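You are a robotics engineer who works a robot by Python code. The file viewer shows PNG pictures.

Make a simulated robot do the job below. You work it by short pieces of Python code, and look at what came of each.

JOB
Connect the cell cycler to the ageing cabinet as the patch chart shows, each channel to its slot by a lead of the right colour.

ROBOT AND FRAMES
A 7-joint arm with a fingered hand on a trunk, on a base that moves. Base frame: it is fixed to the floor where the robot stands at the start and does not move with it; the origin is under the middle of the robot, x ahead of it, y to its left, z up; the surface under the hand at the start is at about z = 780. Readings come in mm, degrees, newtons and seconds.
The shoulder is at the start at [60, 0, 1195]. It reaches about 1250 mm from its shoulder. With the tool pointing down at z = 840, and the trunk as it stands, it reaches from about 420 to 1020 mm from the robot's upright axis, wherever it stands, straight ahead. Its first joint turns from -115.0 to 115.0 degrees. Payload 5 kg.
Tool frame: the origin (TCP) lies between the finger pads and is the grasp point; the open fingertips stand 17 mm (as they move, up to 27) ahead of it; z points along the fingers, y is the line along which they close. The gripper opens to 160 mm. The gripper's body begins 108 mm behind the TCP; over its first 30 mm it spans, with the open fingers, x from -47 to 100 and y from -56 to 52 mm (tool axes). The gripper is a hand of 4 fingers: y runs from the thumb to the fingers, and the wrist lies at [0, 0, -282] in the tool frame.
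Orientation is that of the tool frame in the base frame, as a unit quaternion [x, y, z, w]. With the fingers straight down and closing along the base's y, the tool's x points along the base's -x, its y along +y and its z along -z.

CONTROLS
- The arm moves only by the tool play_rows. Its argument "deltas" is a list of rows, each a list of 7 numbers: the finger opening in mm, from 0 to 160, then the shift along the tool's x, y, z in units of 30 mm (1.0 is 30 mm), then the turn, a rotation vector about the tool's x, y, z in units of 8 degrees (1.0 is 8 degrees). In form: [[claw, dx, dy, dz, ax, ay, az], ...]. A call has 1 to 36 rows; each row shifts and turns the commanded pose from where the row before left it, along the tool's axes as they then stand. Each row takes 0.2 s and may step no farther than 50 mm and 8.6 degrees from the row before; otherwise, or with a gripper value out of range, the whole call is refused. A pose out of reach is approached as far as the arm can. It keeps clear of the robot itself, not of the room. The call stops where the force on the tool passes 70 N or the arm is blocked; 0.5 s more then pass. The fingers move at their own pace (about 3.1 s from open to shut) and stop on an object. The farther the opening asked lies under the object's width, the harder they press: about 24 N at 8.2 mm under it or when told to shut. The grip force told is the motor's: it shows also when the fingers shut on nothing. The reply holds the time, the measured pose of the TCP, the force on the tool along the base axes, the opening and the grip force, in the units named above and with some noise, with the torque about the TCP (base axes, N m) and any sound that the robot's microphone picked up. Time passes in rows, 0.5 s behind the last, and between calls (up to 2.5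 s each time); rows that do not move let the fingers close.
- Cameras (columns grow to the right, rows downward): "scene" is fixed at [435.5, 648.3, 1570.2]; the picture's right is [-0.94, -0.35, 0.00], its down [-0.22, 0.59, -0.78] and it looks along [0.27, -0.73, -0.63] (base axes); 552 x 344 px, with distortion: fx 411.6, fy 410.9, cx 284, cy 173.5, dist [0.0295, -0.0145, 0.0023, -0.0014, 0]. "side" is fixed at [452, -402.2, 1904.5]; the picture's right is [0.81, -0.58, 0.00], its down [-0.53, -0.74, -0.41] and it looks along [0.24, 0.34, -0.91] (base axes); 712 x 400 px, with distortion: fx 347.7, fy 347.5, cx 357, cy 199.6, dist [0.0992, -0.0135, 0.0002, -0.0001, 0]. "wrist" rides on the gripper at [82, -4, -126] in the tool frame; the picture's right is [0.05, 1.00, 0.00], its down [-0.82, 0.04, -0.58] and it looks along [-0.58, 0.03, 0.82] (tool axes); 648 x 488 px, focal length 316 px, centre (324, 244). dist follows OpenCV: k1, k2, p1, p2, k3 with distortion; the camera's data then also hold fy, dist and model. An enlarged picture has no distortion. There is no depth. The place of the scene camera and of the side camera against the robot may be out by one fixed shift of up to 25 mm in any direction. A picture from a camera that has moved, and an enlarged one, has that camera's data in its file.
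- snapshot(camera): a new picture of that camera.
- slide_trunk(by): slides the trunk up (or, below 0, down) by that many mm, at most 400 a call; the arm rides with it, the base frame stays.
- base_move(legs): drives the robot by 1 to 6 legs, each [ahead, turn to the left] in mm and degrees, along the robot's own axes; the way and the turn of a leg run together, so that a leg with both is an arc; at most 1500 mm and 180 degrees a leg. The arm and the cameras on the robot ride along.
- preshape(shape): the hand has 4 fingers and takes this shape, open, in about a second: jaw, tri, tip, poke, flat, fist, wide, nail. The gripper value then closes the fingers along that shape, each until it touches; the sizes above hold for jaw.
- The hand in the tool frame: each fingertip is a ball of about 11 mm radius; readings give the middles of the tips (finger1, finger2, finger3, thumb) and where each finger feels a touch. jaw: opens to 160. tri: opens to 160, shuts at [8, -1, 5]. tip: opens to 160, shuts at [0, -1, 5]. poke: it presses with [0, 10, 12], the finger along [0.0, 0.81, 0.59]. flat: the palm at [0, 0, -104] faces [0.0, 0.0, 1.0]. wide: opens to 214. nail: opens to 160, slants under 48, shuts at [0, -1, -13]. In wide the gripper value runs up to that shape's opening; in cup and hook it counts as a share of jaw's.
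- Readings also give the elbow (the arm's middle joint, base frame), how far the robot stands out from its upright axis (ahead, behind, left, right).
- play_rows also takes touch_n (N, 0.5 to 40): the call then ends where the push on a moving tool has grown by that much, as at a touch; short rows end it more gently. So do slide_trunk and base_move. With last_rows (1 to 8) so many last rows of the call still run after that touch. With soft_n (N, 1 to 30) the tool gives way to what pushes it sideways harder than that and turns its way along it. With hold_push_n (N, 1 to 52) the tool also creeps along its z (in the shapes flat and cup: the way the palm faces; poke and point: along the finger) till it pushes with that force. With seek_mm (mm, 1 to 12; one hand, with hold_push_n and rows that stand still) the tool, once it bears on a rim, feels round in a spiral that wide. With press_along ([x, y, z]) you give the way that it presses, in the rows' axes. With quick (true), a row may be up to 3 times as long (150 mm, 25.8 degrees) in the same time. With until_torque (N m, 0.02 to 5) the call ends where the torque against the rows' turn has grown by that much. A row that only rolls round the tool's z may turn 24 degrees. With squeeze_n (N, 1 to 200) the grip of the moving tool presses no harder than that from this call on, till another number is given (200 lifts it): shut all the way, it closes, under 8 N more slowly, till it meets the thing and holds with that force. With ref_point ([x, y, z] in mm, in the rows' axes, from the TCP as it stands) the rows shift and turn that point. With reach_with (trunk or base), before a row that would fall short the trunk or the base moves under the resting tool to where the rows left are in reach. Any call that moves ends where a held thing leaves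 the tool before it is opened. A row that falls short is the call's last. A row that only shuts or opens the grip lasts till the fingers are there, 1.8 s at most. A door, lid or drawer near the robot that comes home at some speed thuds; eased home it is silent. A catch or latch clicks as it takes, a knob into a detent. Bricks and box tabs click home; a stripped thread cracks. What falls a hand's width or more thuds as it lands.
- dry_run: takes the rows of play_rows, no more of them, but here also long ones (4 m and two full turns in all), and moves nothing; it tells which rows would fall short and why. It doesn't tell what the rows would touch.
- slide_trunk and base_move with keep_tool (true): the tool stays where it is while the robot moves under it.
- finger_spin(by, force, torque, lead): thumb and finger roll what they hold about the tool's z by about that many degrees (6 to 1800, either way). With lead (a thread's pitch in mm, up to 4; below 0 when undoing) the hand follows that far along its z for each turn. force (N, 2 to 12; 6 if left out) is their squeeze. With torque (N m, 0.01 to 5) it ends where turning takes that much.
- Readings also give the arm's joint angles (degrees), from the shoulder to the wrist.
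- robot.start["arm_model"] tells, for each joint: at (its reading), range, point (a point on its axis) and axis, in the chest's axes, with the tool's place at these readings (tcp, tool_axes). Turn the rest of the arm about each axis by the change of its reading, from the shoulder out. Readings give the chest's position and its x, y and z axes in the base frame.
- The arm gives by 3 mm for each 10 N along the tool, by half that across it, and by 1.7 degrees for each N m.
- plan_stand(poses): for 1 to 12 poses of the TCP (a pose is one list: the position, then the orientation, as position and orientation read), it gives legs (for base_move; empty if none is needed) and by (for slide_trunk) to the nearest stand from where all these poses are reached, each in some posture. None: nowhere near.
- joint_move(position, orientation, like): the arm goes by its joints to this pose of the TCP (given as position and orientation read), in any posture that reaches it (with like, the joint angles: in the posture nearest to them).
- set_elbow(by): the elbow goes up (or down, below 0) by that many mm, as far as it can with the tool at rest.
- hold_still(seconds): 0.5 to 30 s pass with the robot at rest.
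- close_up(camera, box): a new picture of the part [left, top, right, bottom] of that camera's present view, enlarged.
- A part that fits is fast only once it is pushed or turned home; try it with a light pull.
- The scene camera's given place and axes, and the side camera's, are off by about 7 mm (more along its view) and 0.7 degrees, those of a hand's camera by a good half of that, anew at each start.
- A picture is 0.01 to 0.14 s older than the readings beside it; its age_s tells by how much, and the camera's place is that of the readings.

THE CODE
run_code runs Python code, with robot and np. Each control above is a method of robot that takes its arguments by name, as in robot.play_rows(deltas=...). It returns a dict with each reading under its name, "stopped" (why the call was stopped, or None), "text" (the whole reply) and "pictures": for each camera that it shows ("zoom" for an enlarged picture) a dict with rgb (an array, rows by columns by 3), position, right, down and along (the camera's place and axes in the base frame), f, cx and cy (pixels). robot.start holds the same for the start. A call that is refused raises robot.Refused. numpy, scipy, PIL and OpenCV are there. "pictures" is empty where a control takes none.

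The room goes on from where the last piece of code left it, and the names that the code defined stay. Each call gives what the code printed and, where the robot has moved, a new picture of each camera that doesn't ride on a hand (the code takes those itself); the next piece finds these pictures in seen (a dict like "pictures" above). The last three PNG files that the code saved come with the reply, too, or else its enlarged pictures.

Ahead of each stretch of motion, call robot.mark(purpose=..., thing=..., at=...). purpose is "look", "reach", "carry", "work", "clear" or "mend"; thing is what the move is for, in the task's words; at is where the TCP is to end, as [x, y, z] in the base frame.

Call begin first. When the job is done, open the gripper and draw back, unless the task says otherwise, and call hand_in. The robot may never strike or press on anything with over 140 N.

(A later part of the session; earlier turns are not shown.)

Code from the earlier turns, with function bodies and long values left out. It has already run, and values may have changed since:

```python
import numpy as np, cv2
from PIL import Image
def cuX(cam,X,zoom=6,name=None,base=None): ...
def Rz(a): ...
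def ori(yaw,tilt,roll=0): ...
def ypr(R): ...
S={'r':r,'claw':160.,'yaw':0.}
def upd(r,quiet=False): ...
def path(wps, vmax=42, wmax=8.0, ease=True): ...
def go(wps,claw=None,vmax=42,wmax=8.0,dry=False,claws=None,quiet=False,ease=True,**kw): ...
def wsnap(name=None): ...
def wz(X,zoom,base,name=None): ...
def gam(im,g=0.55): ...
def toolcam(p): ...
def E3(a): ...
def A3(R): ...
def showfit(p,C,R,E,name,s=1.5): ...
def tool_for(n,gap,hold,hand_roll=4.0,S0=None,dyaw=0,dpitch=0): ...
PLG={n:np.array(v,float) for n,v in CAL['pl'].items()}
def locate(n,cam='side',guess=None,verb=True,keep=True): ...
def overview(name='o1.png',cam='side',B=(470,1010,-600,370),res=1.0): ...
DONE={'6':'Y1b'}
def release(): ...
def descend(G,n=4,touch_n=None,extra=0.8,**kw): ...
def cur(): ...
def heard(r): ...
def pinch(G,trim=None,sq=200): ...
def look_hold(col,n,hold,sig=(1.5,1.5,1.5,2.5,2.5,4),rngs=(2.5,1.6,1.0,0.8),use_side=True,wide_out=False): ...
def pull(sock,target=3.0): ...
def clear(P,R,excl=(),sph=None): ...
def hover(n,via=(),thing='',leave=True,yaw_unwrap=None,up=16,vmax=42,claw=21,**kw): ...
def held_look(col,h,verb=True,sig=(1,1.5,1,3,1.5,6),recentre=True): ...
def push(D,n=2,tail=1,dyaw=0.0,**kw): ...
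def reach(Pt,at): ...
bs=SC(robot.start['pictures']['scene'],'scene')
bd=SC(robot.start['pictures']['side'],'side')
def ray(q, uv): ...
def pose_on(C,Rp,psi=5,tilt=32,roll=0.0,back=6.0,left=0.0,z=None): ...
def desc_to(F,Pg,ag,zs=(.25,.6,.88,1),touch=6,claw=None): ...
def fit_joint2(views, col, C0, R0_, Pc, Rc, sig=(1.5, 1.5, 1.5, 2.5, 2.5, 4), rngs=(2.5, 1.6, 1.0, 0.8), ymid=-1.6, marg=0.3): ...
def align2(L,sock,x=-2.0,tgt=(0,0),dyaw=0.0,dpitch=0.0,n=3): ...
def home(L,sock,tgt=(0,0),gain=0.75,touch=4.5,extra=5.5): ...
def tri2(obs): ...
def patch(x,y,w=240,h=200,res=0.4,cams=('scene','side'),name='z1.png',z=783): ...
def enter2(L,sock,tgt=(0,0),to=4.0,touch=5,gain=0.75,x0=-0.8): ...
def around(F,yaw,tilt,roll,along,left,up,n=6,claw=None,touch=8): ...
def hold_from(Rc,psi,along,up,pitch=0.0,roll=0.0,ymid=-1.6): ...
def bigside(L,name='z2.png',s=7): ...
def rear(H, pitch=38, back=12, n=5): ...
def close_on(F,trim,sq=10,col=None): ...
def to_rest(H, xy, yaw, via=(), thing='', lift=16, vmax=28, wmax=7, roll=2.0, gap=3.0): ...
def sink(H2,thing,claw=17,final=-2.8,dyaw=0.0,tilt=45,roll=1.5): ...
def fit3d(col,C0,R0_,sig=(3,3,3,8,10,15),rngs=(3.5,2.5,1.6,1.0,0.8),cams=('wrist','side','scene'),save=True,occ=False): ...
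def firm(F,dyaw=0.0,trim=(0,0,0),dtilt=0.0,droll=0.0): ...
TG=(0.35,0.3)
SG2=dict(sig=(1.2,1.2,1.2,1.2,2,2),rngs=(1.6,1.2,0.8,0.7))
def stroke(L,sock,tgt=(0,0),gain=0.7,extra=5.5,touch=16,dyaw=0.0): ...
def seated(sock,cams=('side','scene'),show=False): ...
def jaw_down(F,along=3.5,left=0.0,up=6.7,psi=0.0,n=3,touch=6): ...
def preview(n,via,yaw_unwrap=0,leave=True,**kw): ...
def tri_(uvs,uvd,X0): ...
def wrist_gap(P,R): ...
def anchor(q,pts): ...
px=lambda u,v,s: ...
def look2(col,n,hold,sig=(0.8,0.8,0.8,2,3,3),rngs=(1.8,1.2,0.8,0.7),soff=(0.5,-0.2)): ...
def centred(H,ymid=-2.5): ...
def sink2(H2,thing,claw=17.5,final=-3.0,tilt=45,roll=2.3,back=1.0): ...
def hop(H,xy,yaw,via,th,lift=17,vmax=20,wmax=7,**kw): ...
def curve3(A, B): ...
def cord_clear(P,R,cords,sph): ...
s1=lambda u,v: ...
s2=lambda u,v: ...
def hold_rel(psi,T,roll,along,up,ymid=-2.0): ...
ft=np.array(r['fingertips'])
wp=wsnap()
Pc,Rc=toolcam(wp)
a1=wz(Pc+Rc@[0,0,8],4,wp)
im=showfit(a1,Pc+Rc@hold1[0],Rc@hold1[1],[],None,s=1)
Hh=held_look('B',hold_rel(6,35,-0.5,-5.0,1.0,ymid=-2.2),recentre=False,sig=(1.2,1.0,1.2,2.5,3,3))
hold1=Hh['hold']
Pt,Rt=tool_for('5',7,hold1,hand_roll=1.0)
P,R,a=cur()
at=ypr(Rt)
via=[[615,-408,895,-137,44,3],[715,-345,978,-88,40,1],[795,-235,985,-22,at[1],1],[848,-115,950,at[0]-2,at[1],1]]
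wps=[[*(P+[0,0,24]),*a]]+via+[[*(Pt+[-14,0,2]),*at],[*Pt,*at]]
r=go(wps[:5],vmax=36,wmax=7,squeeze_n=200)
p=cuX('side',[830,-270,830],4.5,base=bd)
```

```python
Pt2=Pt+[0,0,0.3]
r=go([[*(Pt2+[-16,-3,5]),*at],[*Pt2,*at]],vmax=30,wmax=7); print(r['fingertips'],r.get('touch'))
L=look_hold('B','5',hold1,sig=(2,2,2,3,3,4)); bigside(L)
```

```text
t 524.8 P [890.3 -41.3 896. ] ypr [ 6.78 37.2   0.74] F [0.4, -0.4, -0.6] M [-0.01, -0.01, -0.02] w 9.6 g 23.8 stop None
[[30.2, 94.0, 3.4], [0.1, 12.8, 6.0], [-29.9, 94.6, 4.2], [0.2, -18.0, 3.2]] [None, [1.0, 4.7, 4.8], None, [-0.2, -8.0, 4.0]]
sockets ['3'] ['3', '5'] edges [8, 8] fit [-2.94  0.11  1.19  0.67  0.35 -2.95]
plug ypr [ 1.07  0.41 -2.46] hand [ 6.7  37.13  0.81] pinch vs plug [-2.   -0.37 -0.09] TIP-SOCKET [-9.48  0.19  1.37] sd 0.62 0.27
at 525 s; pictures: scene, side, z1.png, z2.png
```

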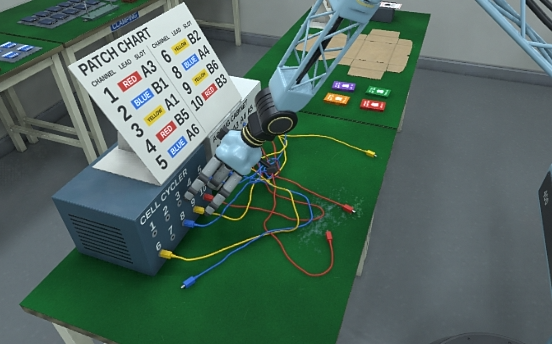

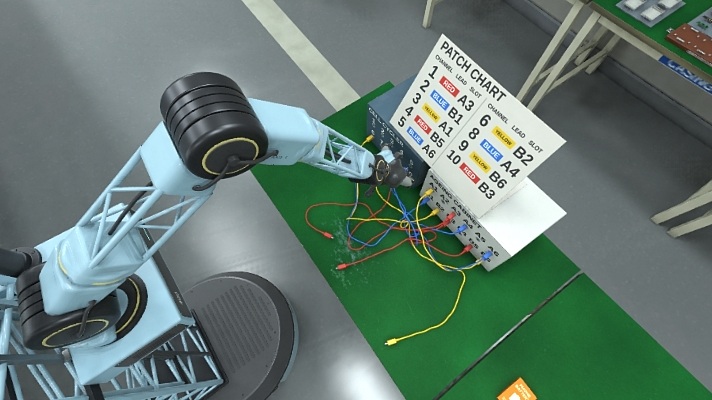

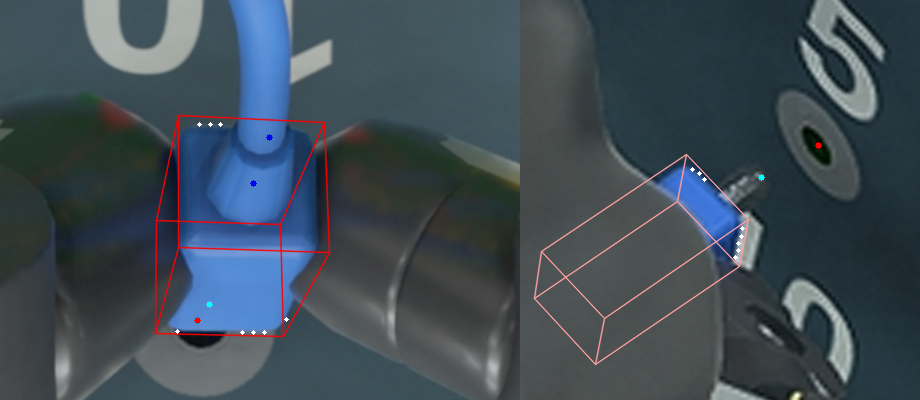

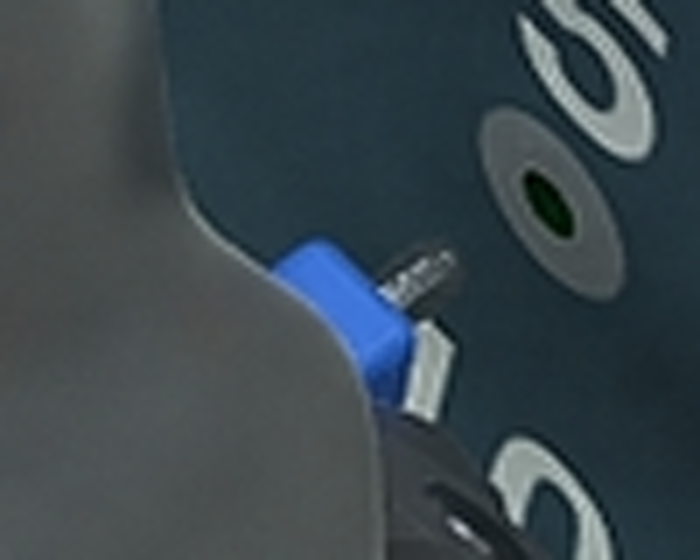

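```python
P,R,a=cur()
robot.mark(purpose='work',thing='blue lead plug into channel 5',at=[float(P[0]+19),float(P[1]),float(P[2]-1.1)])
r=align2(L,'5',x=-3,tgt=TG,dyaw=3.0,n=2)
L=look_hold('B','5',L['hold'],**SG2); bigside(L)
```

```text
t 526.5 P [898.3 -42.8 895.8] ypr [ 9.61 37.16  0.88] F [-0.5, -0.8, -0.3] M [-0.02, -0.01, 0.01] w 9.6 g 23.9 stop None
sockets ['3'] ['3', '5', '7'] edges [8, 1] fit [ 0.27 -0.13 -0.12 -0.33 -0.23 -0.34]
plug ypr [ 3.71  0.09 -2.69] hand [ 9.66 37.22  0.91] pinch vs plug [-2.27 -0.25  0.03] TIP-SOCKET [-3.2   1.43  0.73] sd 0.53 0.26
at 527 s; pictures: scene, side, z1.png, z2.png
```

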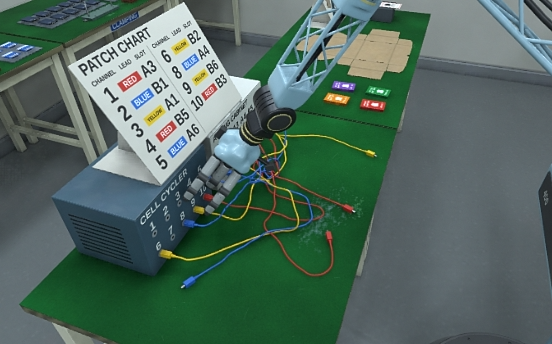

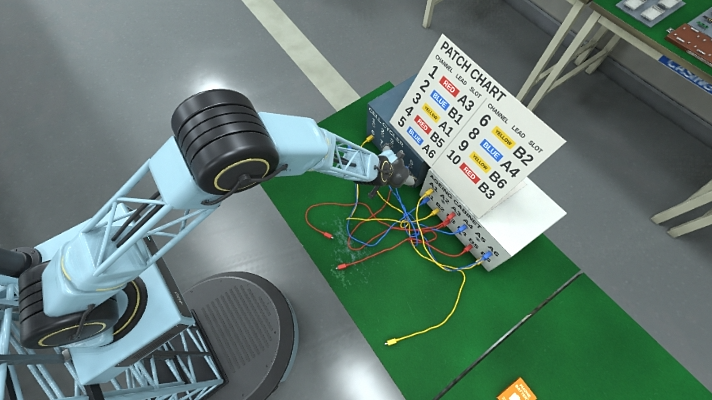

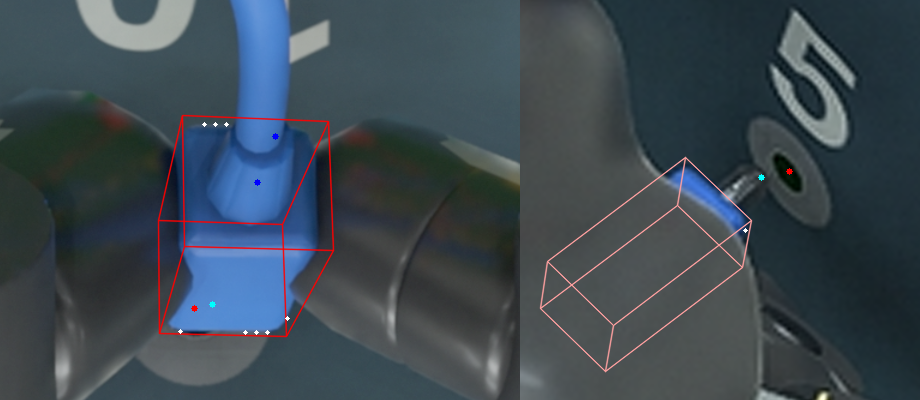

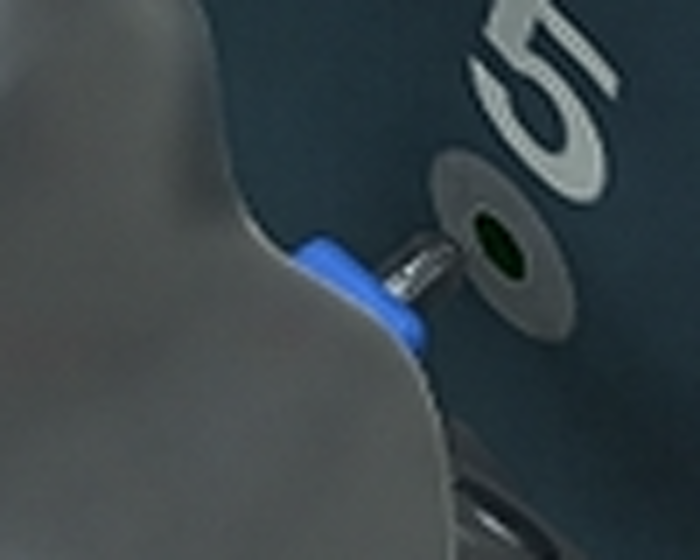

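```python
r=stroke(L,'5',tgt=(0.15,0.3),gain=0.95)
if heard(r):
    f=pull('5',4.0); print('pull',f)
L=look_hold('B','5',L['hold'],**SG2); bigside(L)
```

```text
t 529.5 P [911.1 -43.7 894.2] ypr [ 9.72 37.05  0.86] F [-11.1, -1.5, 1.5] M [0.01, -0.04, 0.12] w 9.7 g 23.6 stop None
['heard: snap'] [None, [-0.4, 5.2, 4.9], [-38.4, 92.9, 9.1], [-0.2, -7.4, 3.7]]
t 530.6 P [910.4 -42.4 895.3] ypr [ 9.73 37.3   0.84] F [4.4, -1.3, -0.5] M [0.02, -0.02, 0.0] w 9.8 g 23.9 stop None
[] [3.88, -1.07, -0.73] [None, [0.0, 6.3, 5.2], [-37.9, 92.9, 10.2], [0.0, -7.1, 4.4]]
pull 3.88
sockets ['3'] ['7'] edges [8, 0] fit [ 0.14  0.04 -0.02 -0.2  -0.28 -0.23]
plug ypr [ 3.65 -0.38 -2.77] hand [ 9.79 37.42  1.04] pinch vs plug [-2.41 -0.3   0.06] TIP-SOCKET [9.67 0.45 0.02] sd 0.42 0.30
at 531 s; pictures: scene, side, z1.png, z2.png
```

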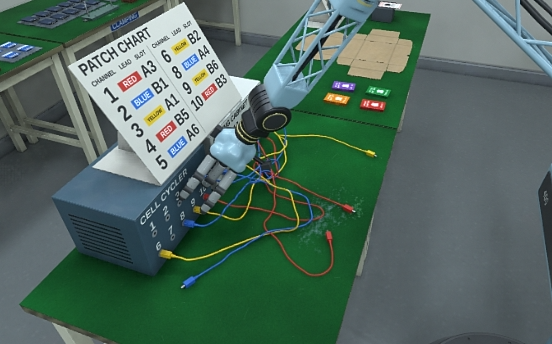

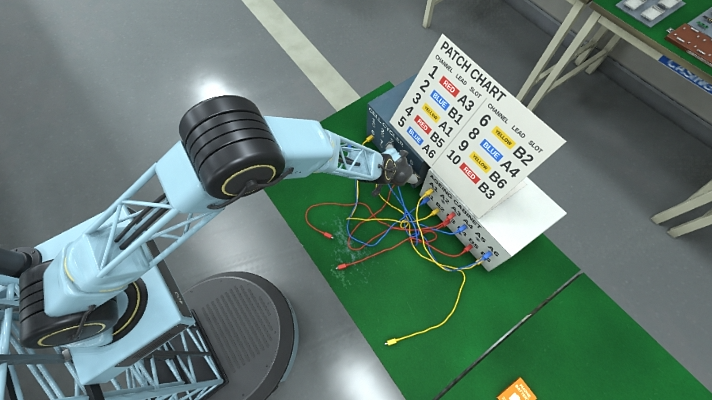

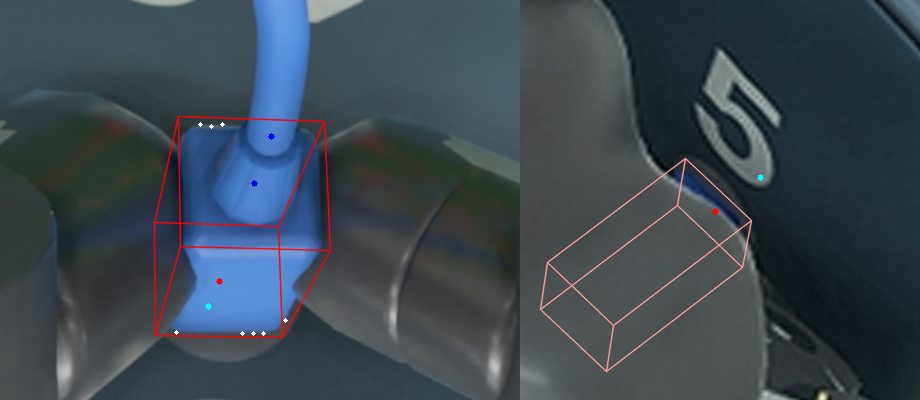

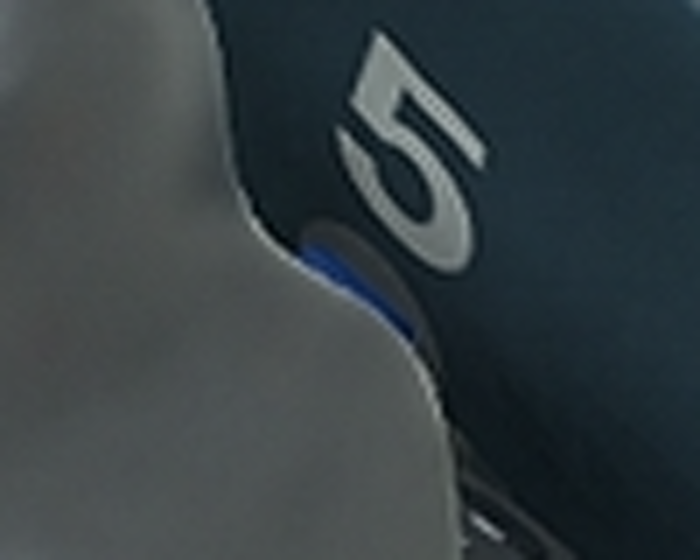

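```python
release(); DONE['5']='Bl3b'; PLG.pop('Bl3b')
ims=[]
g,im=locate('R3a',guess=(555,-165,160)); ims.append(im)
for n in ['Y3b','R1b']:
    g,im=locate(n); ims.append(im)
Image.fromarray(np.hstack(ims)).save('z1.png')
overview('z2.png'); overview('z3.png',cam='scene');
```

```text
t 532.1 P [907.4 -43.3 895.6] ypr [ 9.61 37.16  0.88] F [0.5, -0.2, -0.6] M [0.01, -0.01, -0.03] w 21.7 g 0.2 stop None
R3a side [ 556.09 -167.47  161.94] moved [-8.46  2.8  -4.06] n 54 res 0.09
Y3b side [ 549.29 -437.69  161.77] moved [-0.59  4.14  0.13] n 54 res 0.11
R1b side [577.76 -51.28 -64.18] moved [-0.09 -0.03  0.06] n 55 res 0.13
at 532 s; pictures: scene, side, z1.png, z2.png, z3.png
```

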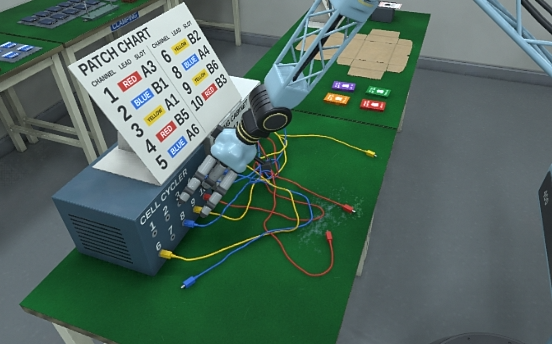

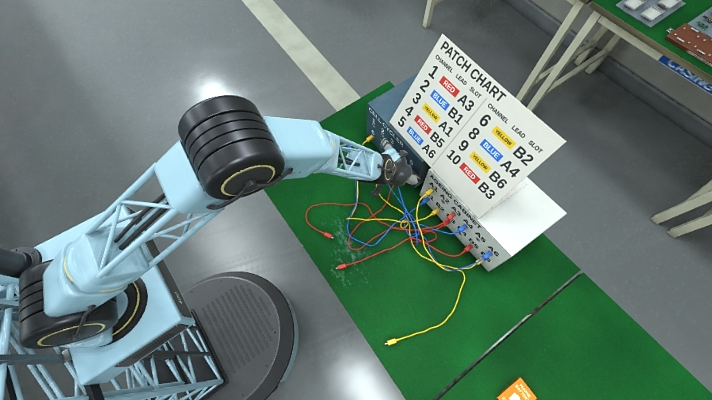

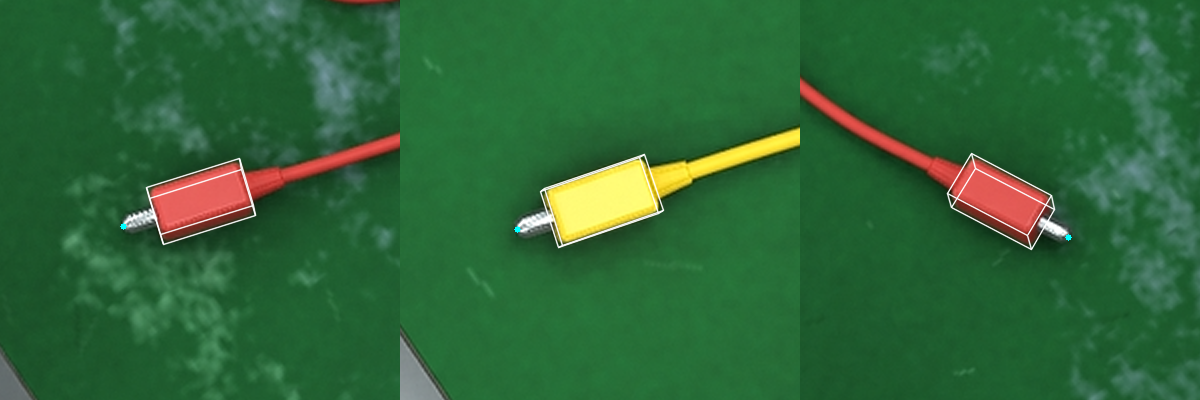

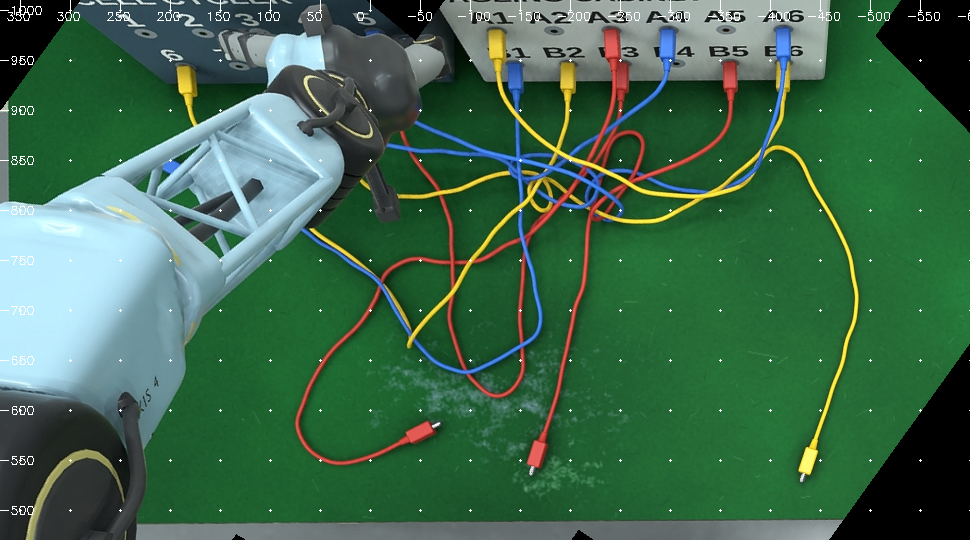

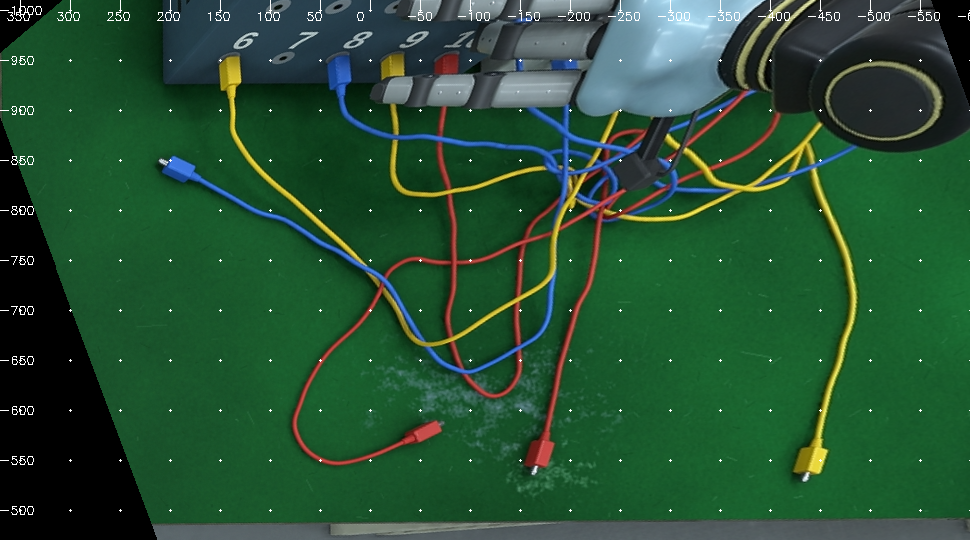

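```python
kw=dict(psi=4,tilt=39,left=1.5,back=7.2)
via=[[815,-55,955,22,38,0],[690,-110,945,90,39,0],[590,-162,890,152,39,-0.5]]
print(preview('R3a',via,**kw))
G=hover('R3a',via,'red lead, free plug (other end in B5)',claw=19.5,**kw)
Image.fromarray(np.hstack([seated('5'),seated('A1')])).save('z2.png')
```

```text
((60.5, '5', 0), 24)
rows 24 least clearance (60.5, '5', 0) at grasp [(58.4, 'R1b', 1), (115.0, 'Y3b', 8), (169.0, 'B2', 14)]
t 537.5 P [ 567.2 -172.2  815.7] ypr [165.85  38.83  -0.74] F [-0.6, -0.3, -1.6] M [0.01, -0.06, -0.06] w 20.4 g 0.1 stop None
pinch vs plug centre (along, left, up) [-5.96  2.06 24.23] ball height 30.6 psi 3.7 tilt, roll [38.85 -0.82] n 42 C [ 556.92 -165.25  786.51]
5 face-socket [-0.63 -0.17  0.01] ypr [ 3.58 -1.08  0.64] edges [55, 57]
A1 face-socket [-0.31  0.04 -0.34] ypr [ 1.46 -2.4   1.62] edges [56, 56]
at 537 s; pictures: scene, side, z1.png, z2.png
```

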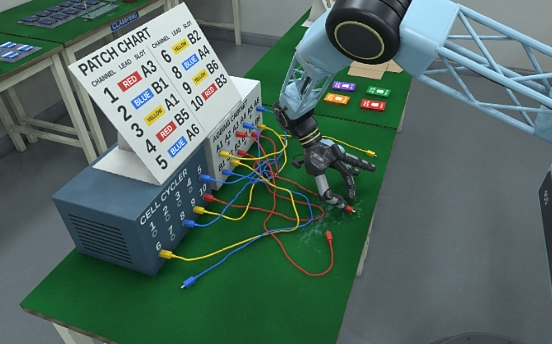

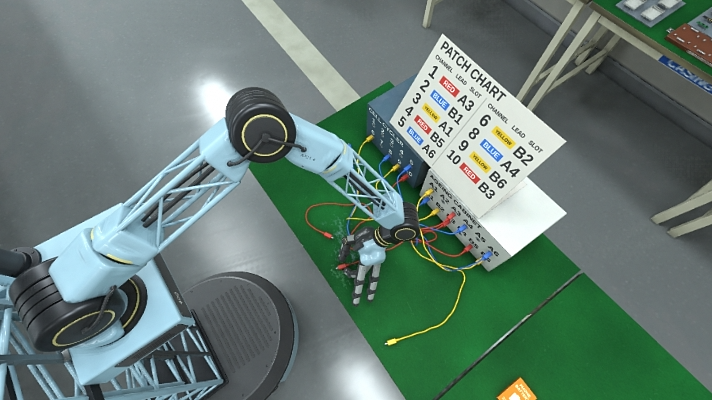

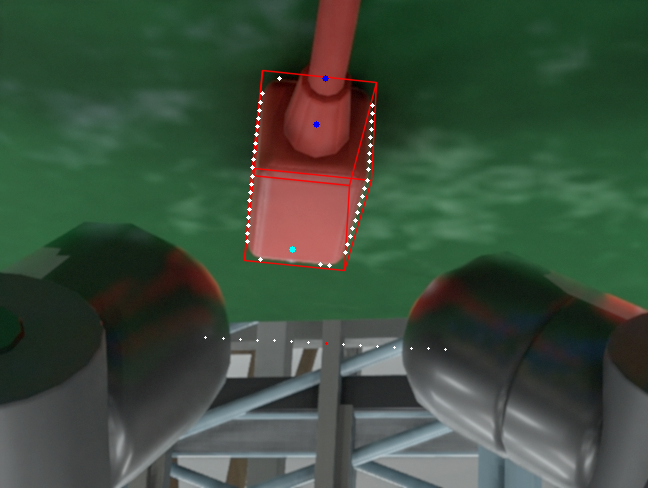

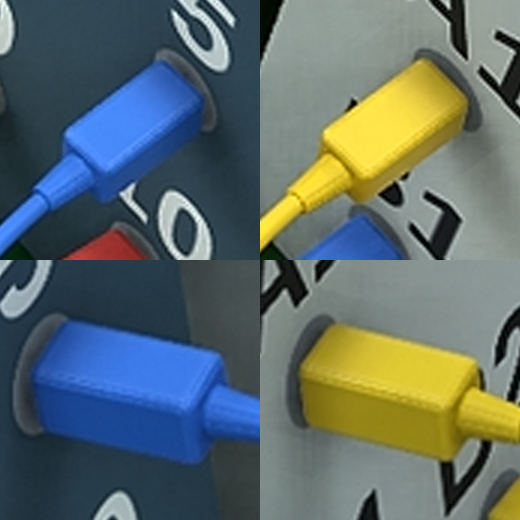

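```python
G=descend(G,n=4,extra=1.2,left=1.5,back=7.5)
```

```text
t 538.6 P [ 569.5 -172.6  799.1] ypr [166.3   39.12  -0.5 ] F [-0.3, 0.7, 1.0] M [0.06, 0.01, 0.02] w 20.5 g 0.1 stop None
shift [  1.57   0.05 -17.08] touch [None, None, None, [7.8, -25.9, 19.2]]
pinch vs plug centre (along, left, up) [-10.13   1.75   8.12] ball height 14.5 psi 4.3 tilt, roll [39.15 -0.43] n 41 C [ 557.42 -165.21  786.55]
at 539 s; pictures: scene, side, z1.png
```

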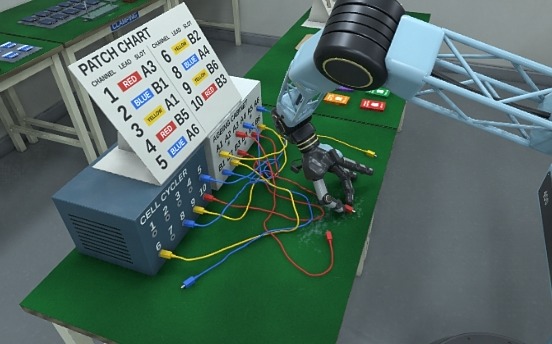

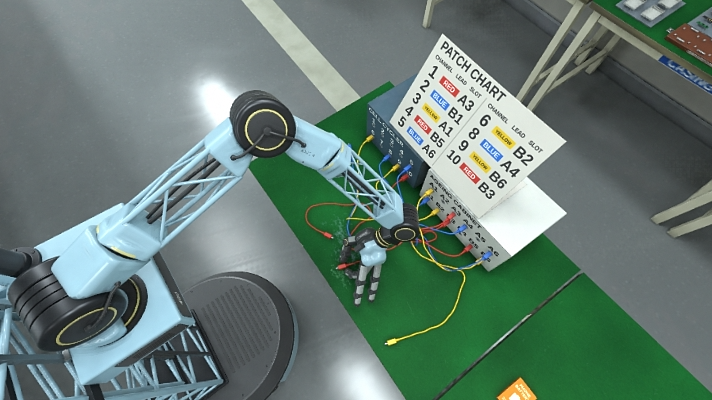

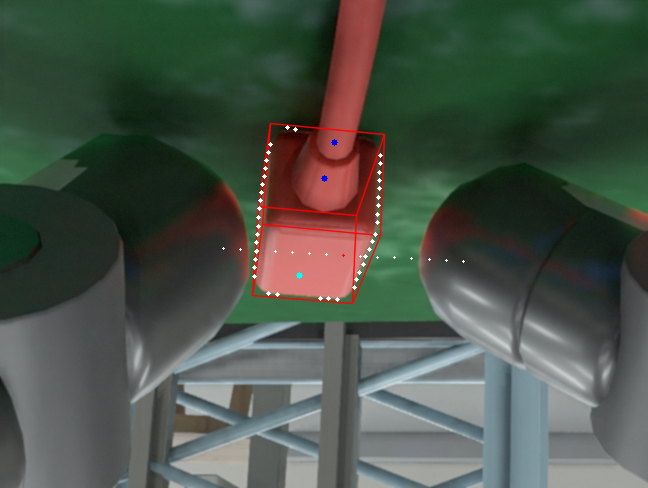

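```python
H=pinch(G,(2.6,-0.4,0.0),sq=10)
```

```text
t 539.9 P [ 567.7 -172.9  800. ] ypr [166.44  39.11  -0.43] F [-0.2, -1.0, 1.4] M [-0.2, -0.04, 0.03] w 10.1 g 10.8 stop None
[[29.9, 122.7, -12.8], [0.0, 11.6, 7.1], [-31.0, 120.9, -10.7], [0.3, -19.3, 4.0]] [[35.6, 122.7, -5.4], [0.3, 4.0, 6.1], None, [1.9, -8.0, 7.4]]
held: pinch vs plug [-7.48  2.25  8.16] plug ypr [162.39  -0.51   4.68] psi 4.0 edge offsets thumb/finger 2.39 1.21 n 24
at 540 s; pictures: scene, side, z1.png
```

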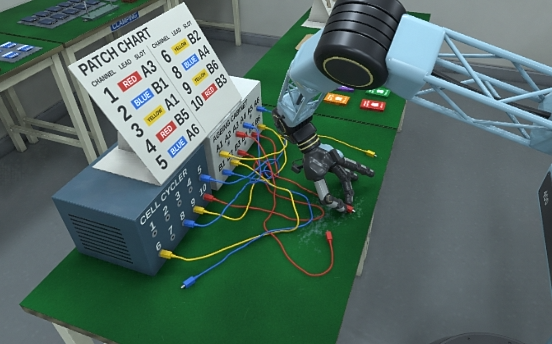

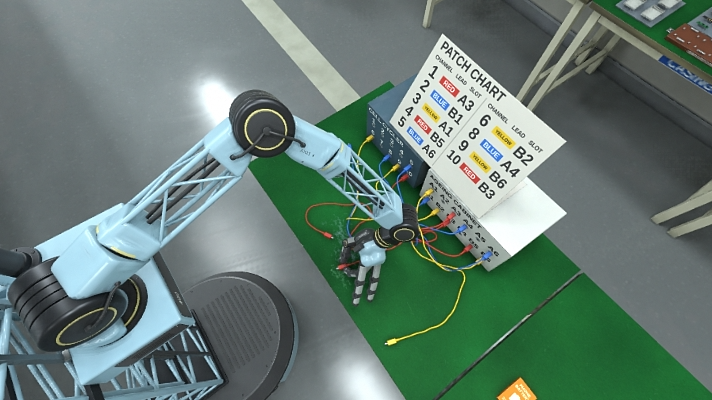

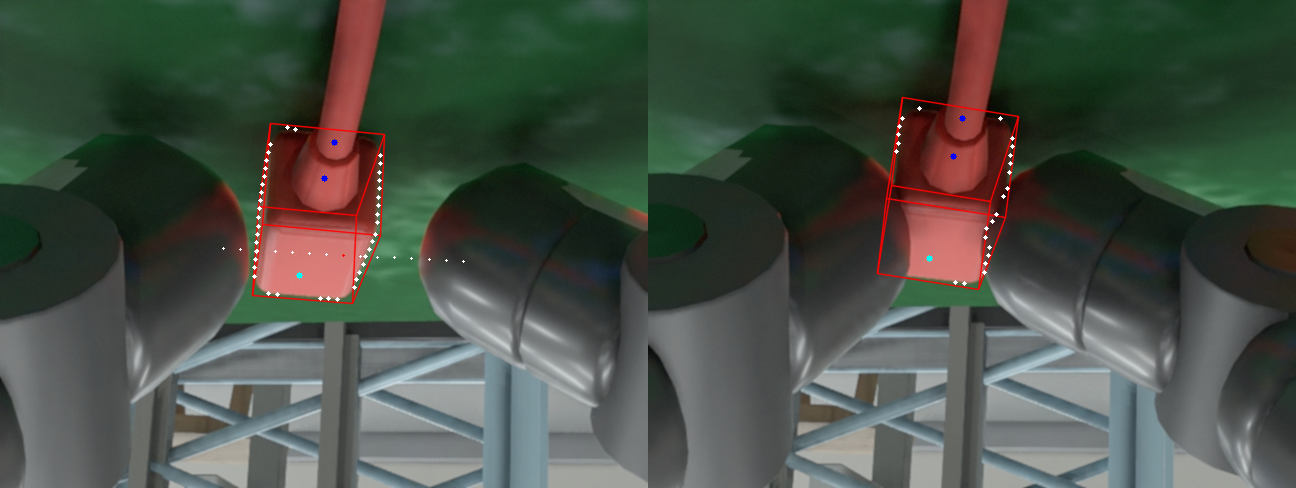

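```python
via=[[560,-112,824,149,39,1.0],[569,-41,824,131,39,2.0]]
Hc=centred(H,ymid=-3.3); H2=to_rest(Hc,(577.8,-51.3),126,via,'red lead plug for channel 4',lift=17,vmax=20,wmax=7)
if H2:
    H2['hold0']=H2['hold']; Image.fromarray(np.hstack([H2['im'],H2['raw']])).save('z2.png')
    p=cuX('scene',[620,-90,795],4,base=bs); Image.fromarray(cv2.resize(gam(p['rgb'],.8),None,fx=1.6,fy=1.6,interpolation=cv2.INTER_CUBIC)).save('z1.png')
```

```text
t 542.6 P [578.4 -55.7 812.2] ypr [130.02  38.19   1.89] F [0.1, -0.5, 0.5] M [0.02, 0.0, -0.01] w 8.4 g 4.4 stop None
11 [578.92 -57.   814.62] [[30.8, 101.1, 0.4], [-0.3, 12.9, 5.7], [-30.6, 101.6, 0.7], [0.3, -19.3, 4.0]] [None, [1.4, 4.6, 7.4], None, [1.8, -7.8, 6.8]]
held: pinch vs plug [-7.55  1.48  8.08] plug ypr [126.71   0.54   4.05] psi 3.2 edge offsets thumb/finger 1.97 1.48 n 11
pinch point [576.   -48.98 800.89] error [-1.8   2.32]
at 543 s; pictures: scene, side, z2.png, z1.png
```

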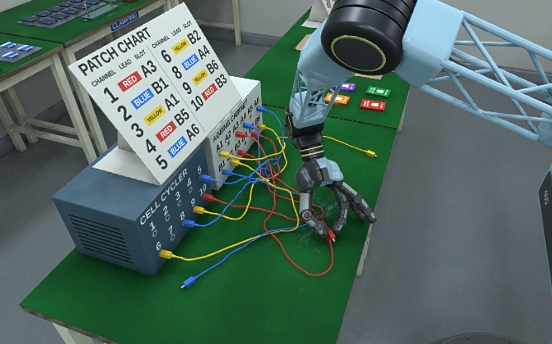

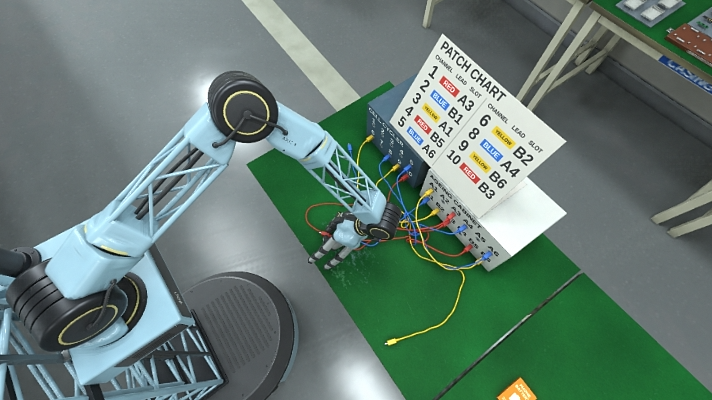

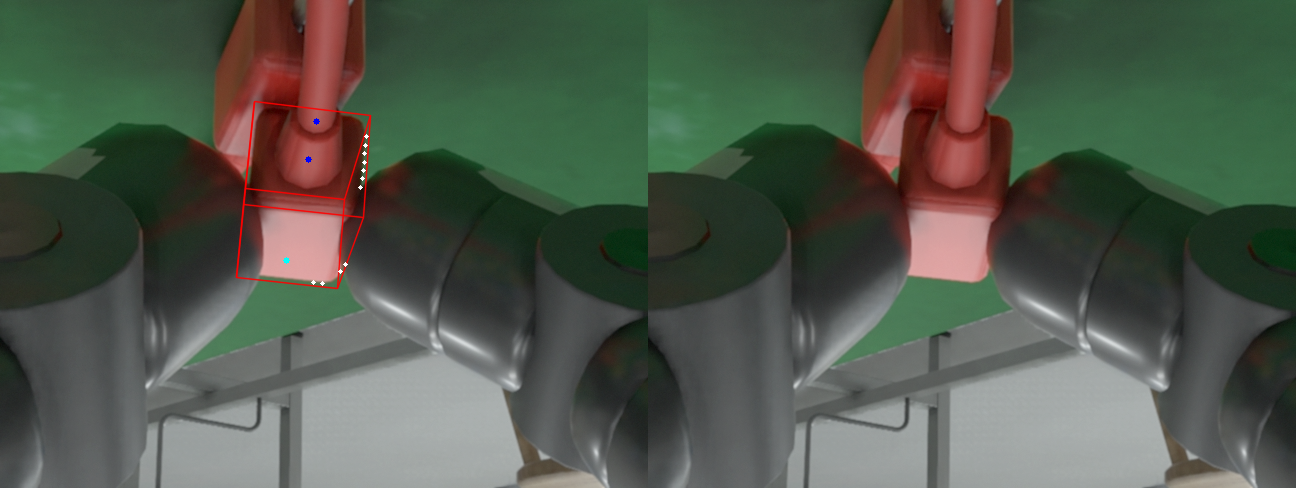

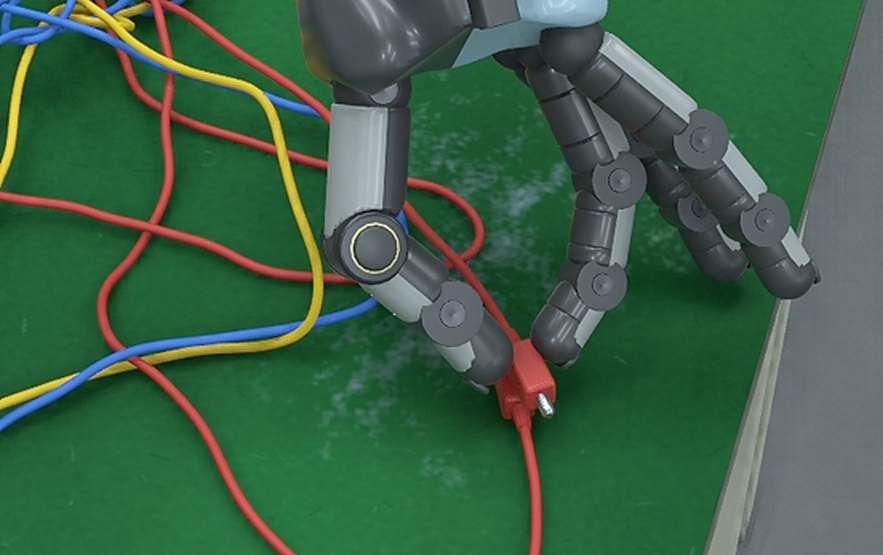

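```python
F=sink2(H2,'red lead plug for channel 4',claw=18.5,back=-0.7,final=-3.2)
p=cuX('scene',[580,-52,795],6,base=bs); Image.fromarray(cv2.resize(gam(p['rgb'],.8),None,fx=1.6,fy=1.6,interpolation=cv2.INTER_CUBIC)).save('z2.png')
```

```text
error [ 1.01 -0.78] height over rest -0.025573270333097753
t 543.9 P [580.7 -57.  806.4] ypr [129.94  45.24   2.83] F [0.8, -0.7, 1.2] M [-0.06, 0.05, 0.06] w 17.1 g 0.0 stop None
[[29.7, 102.3, 0.8], [-0.4, 18.5, 7.1], [-30.6, 101.6, 0.7], [-0.7, -22.8, 4.4]] [[37.1, 102.2, 8.4], None, None, None]
C [574.49 -46.72 798.73] ypr [123.87  11.69  -3.28] edges [25] fit [-0.34 -0.23 -0.71 -2.9  11.69 -3.28]
pinch vs plug [-7.36  0.73  3.39] psi 6.2
at 544 s; pictures: scene, side, z1.png, z2.png
```

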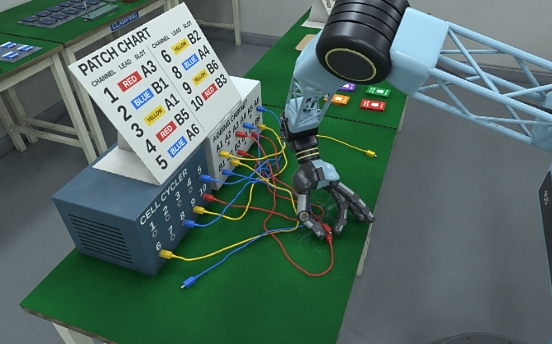

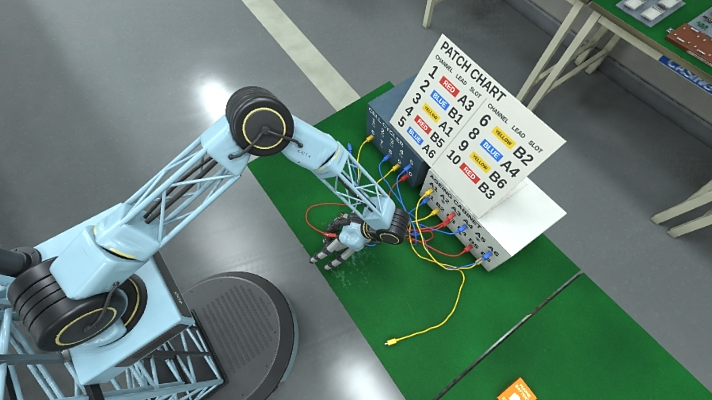

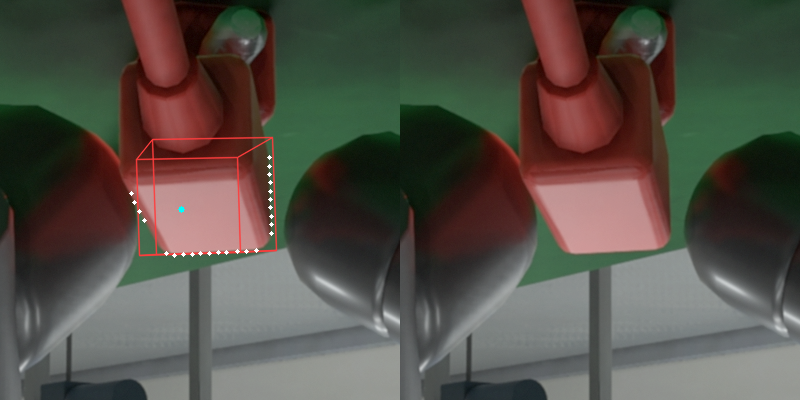

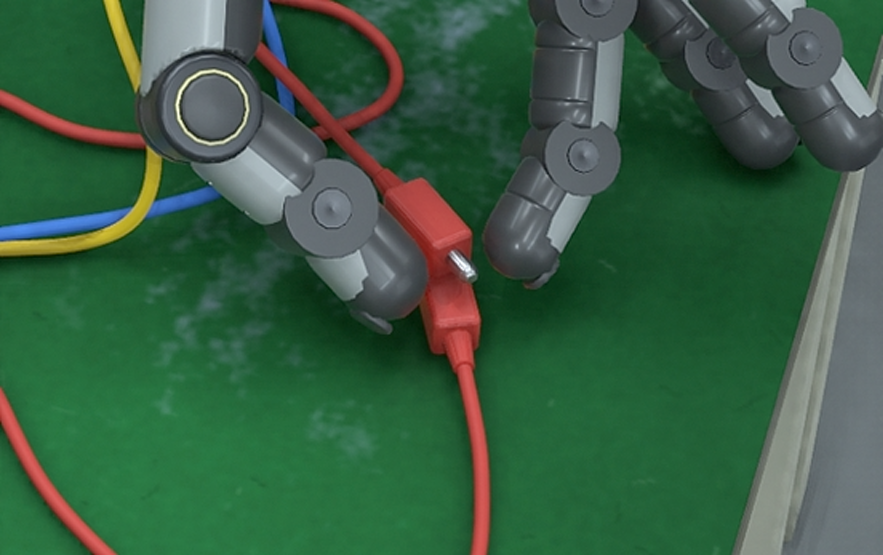

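```python
C0=np.array([574.5,-46.7,799.3])+Rz(135)@[-14,0,0]
F2=fit3d('R',C0,E3([141,-2,0]),sig=(3,3,1.0,6,4,4),occ=False,cams=('wrist','scene'))
pin=F2['Pc']+F2['Rc']@[0,-1.2,5]; print(F2['Rp'].T@(pin-F2['C']),ypr(F2['Rp'].T@F2['Rc']))
```

```text
C [588.05 -62.55 800.35] ypr [138.08  -2.77  -4.52] edges [30, 32] fit [-6.54  2.32  1.28 -2.92 -0.77 -4.62]
[14.41 -0.4   2.25] [-8.22 41.84  6.84]
at 544 s; pictures: z1.png
```

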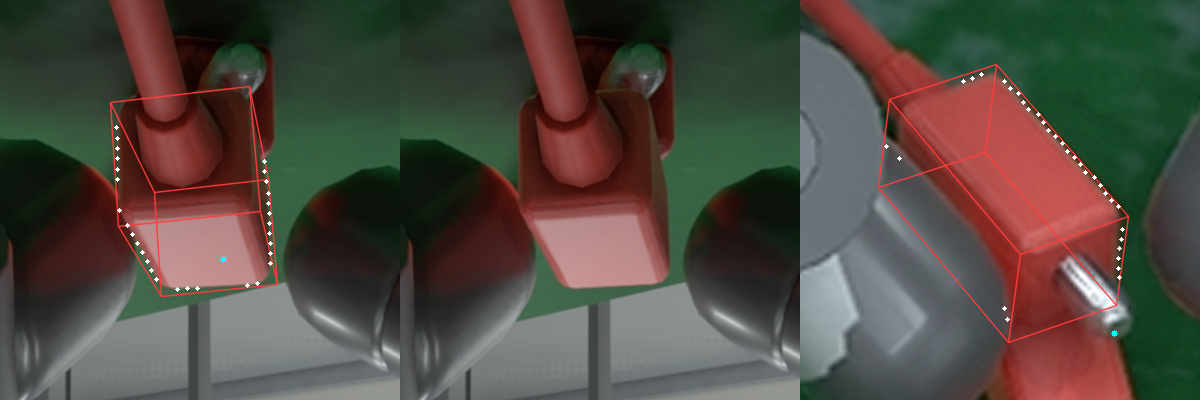

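```python
tg=F2['C']+F2['Rp']@[-6.5,0.8,2.9]
robot.mark(purpose='mend',thing='red lead plug for channel 4',at=[float(x) for x in tg-ori(145,45,3.2)@[0,-1.2,5]])
r=around(F2,145.5,45,3.2,-6.5,0.8,2.9,n=4,claw=22)
F=fit3d('R',F2['C'],F2['Rp'],sig=(1.5,1.5,1.0,3,3,3),occ=False,cams=('wrist','scene'))
pin=F['Pc']+F['Rc']@[0,-1.2,5]; print(F['Rp'].T@(pin-F['C']),ypr(F['Rp'].T@F['Rc']))
```

```text
t 545.3 P [595.1 -71.5 804.8] ypr [145.05  44.82   2.66] F [-0.6, 0.3, -0.4] M [-0.01, -0.01, -0.02] w 21.4 g 0.0 stop None
[[29.5, 125.0, -15.1], [0.1, 22.5, 7.4], [-30.1, 125.8, -14.9], [-0.6, -24.7, 4.6]] None
C [587.96 -63.79 799.1 ] ypr [138.98  -2.99  -1.52] edges [29, 48] fit [-0.82  1.07 -1.13  0.88 -0.3   3.04]
[-6.01  1.11  2.13] [ 6.19 42.1   4.61]
at 545 s; pictures: scene, side, z1.png
```

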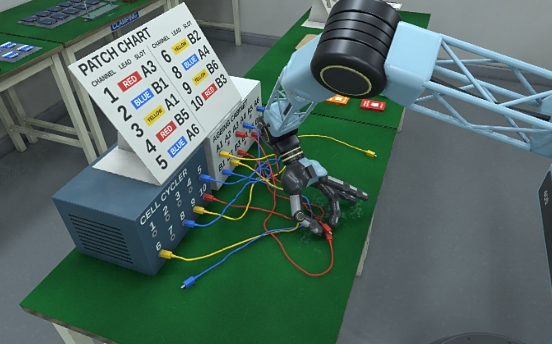

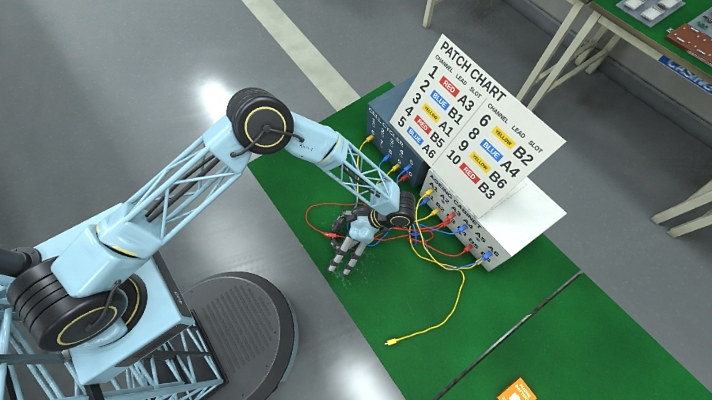

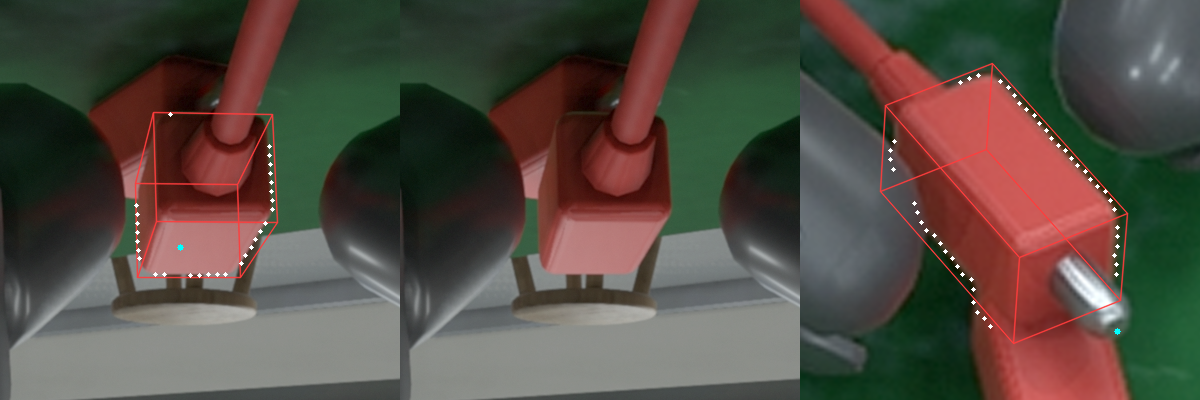

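```python
robot.mark(purpose='work',thing='red lead plug for channel 4',at=[float(x) for x in F['Pc']])
hold=firm(F,1.0,(-1.0,0,0.2))
ft=np.array(S['r']['fingertips'])
Hh=held_look('R',hold_rel(6,43,1.5,-5.0,2.2,ymid=(ft[1,1]+ft[3,1])/2+0.3),recentre=False,sig=(1.2,1.0,1.2,2.5,3,3))
print(ypr(Hh['hold'][1].T)); Image.fromarray(np.hstack([Hh['im'],Hh['raw']])).save('z2.png')
p=cuX('scene',[740,-150,815],3.5,base=bs); Image.fromarray(cv2.resize(gam(p['rgb'],.8),None,fx=2,fy=2,interpolation=cv2.INTER_CUBIC)).save('z1.png')
```

```text
t 546.8 P [596.4 -69.7 805.6] ypr [146.46  44.74   2.94] F [-0.1, -1.0, -0.6] M [0.0, -0.02, -0.02] w 8.7 g 23.6 stop None
[[29.7, 112.9, -5.5], [-0.2, 12.9, 6.5], [-30.0, 112.7, -5.5], [-0.6, -17.0, 2.6]] [None, [0.2, 6.3, 5.4], None, [0.0, -7.9, 5.1]]
held: pinch vs plug [-5.36  2.11  1.25] plug ypr [145.63  -2.73   0.12] psi 0.9 edge offsets thumb/finger -5.43 -4.78 n 14
[ 0.74 41.91  2.81]
at 547 s; pictures: scene, side, z2.png, z1.png
```

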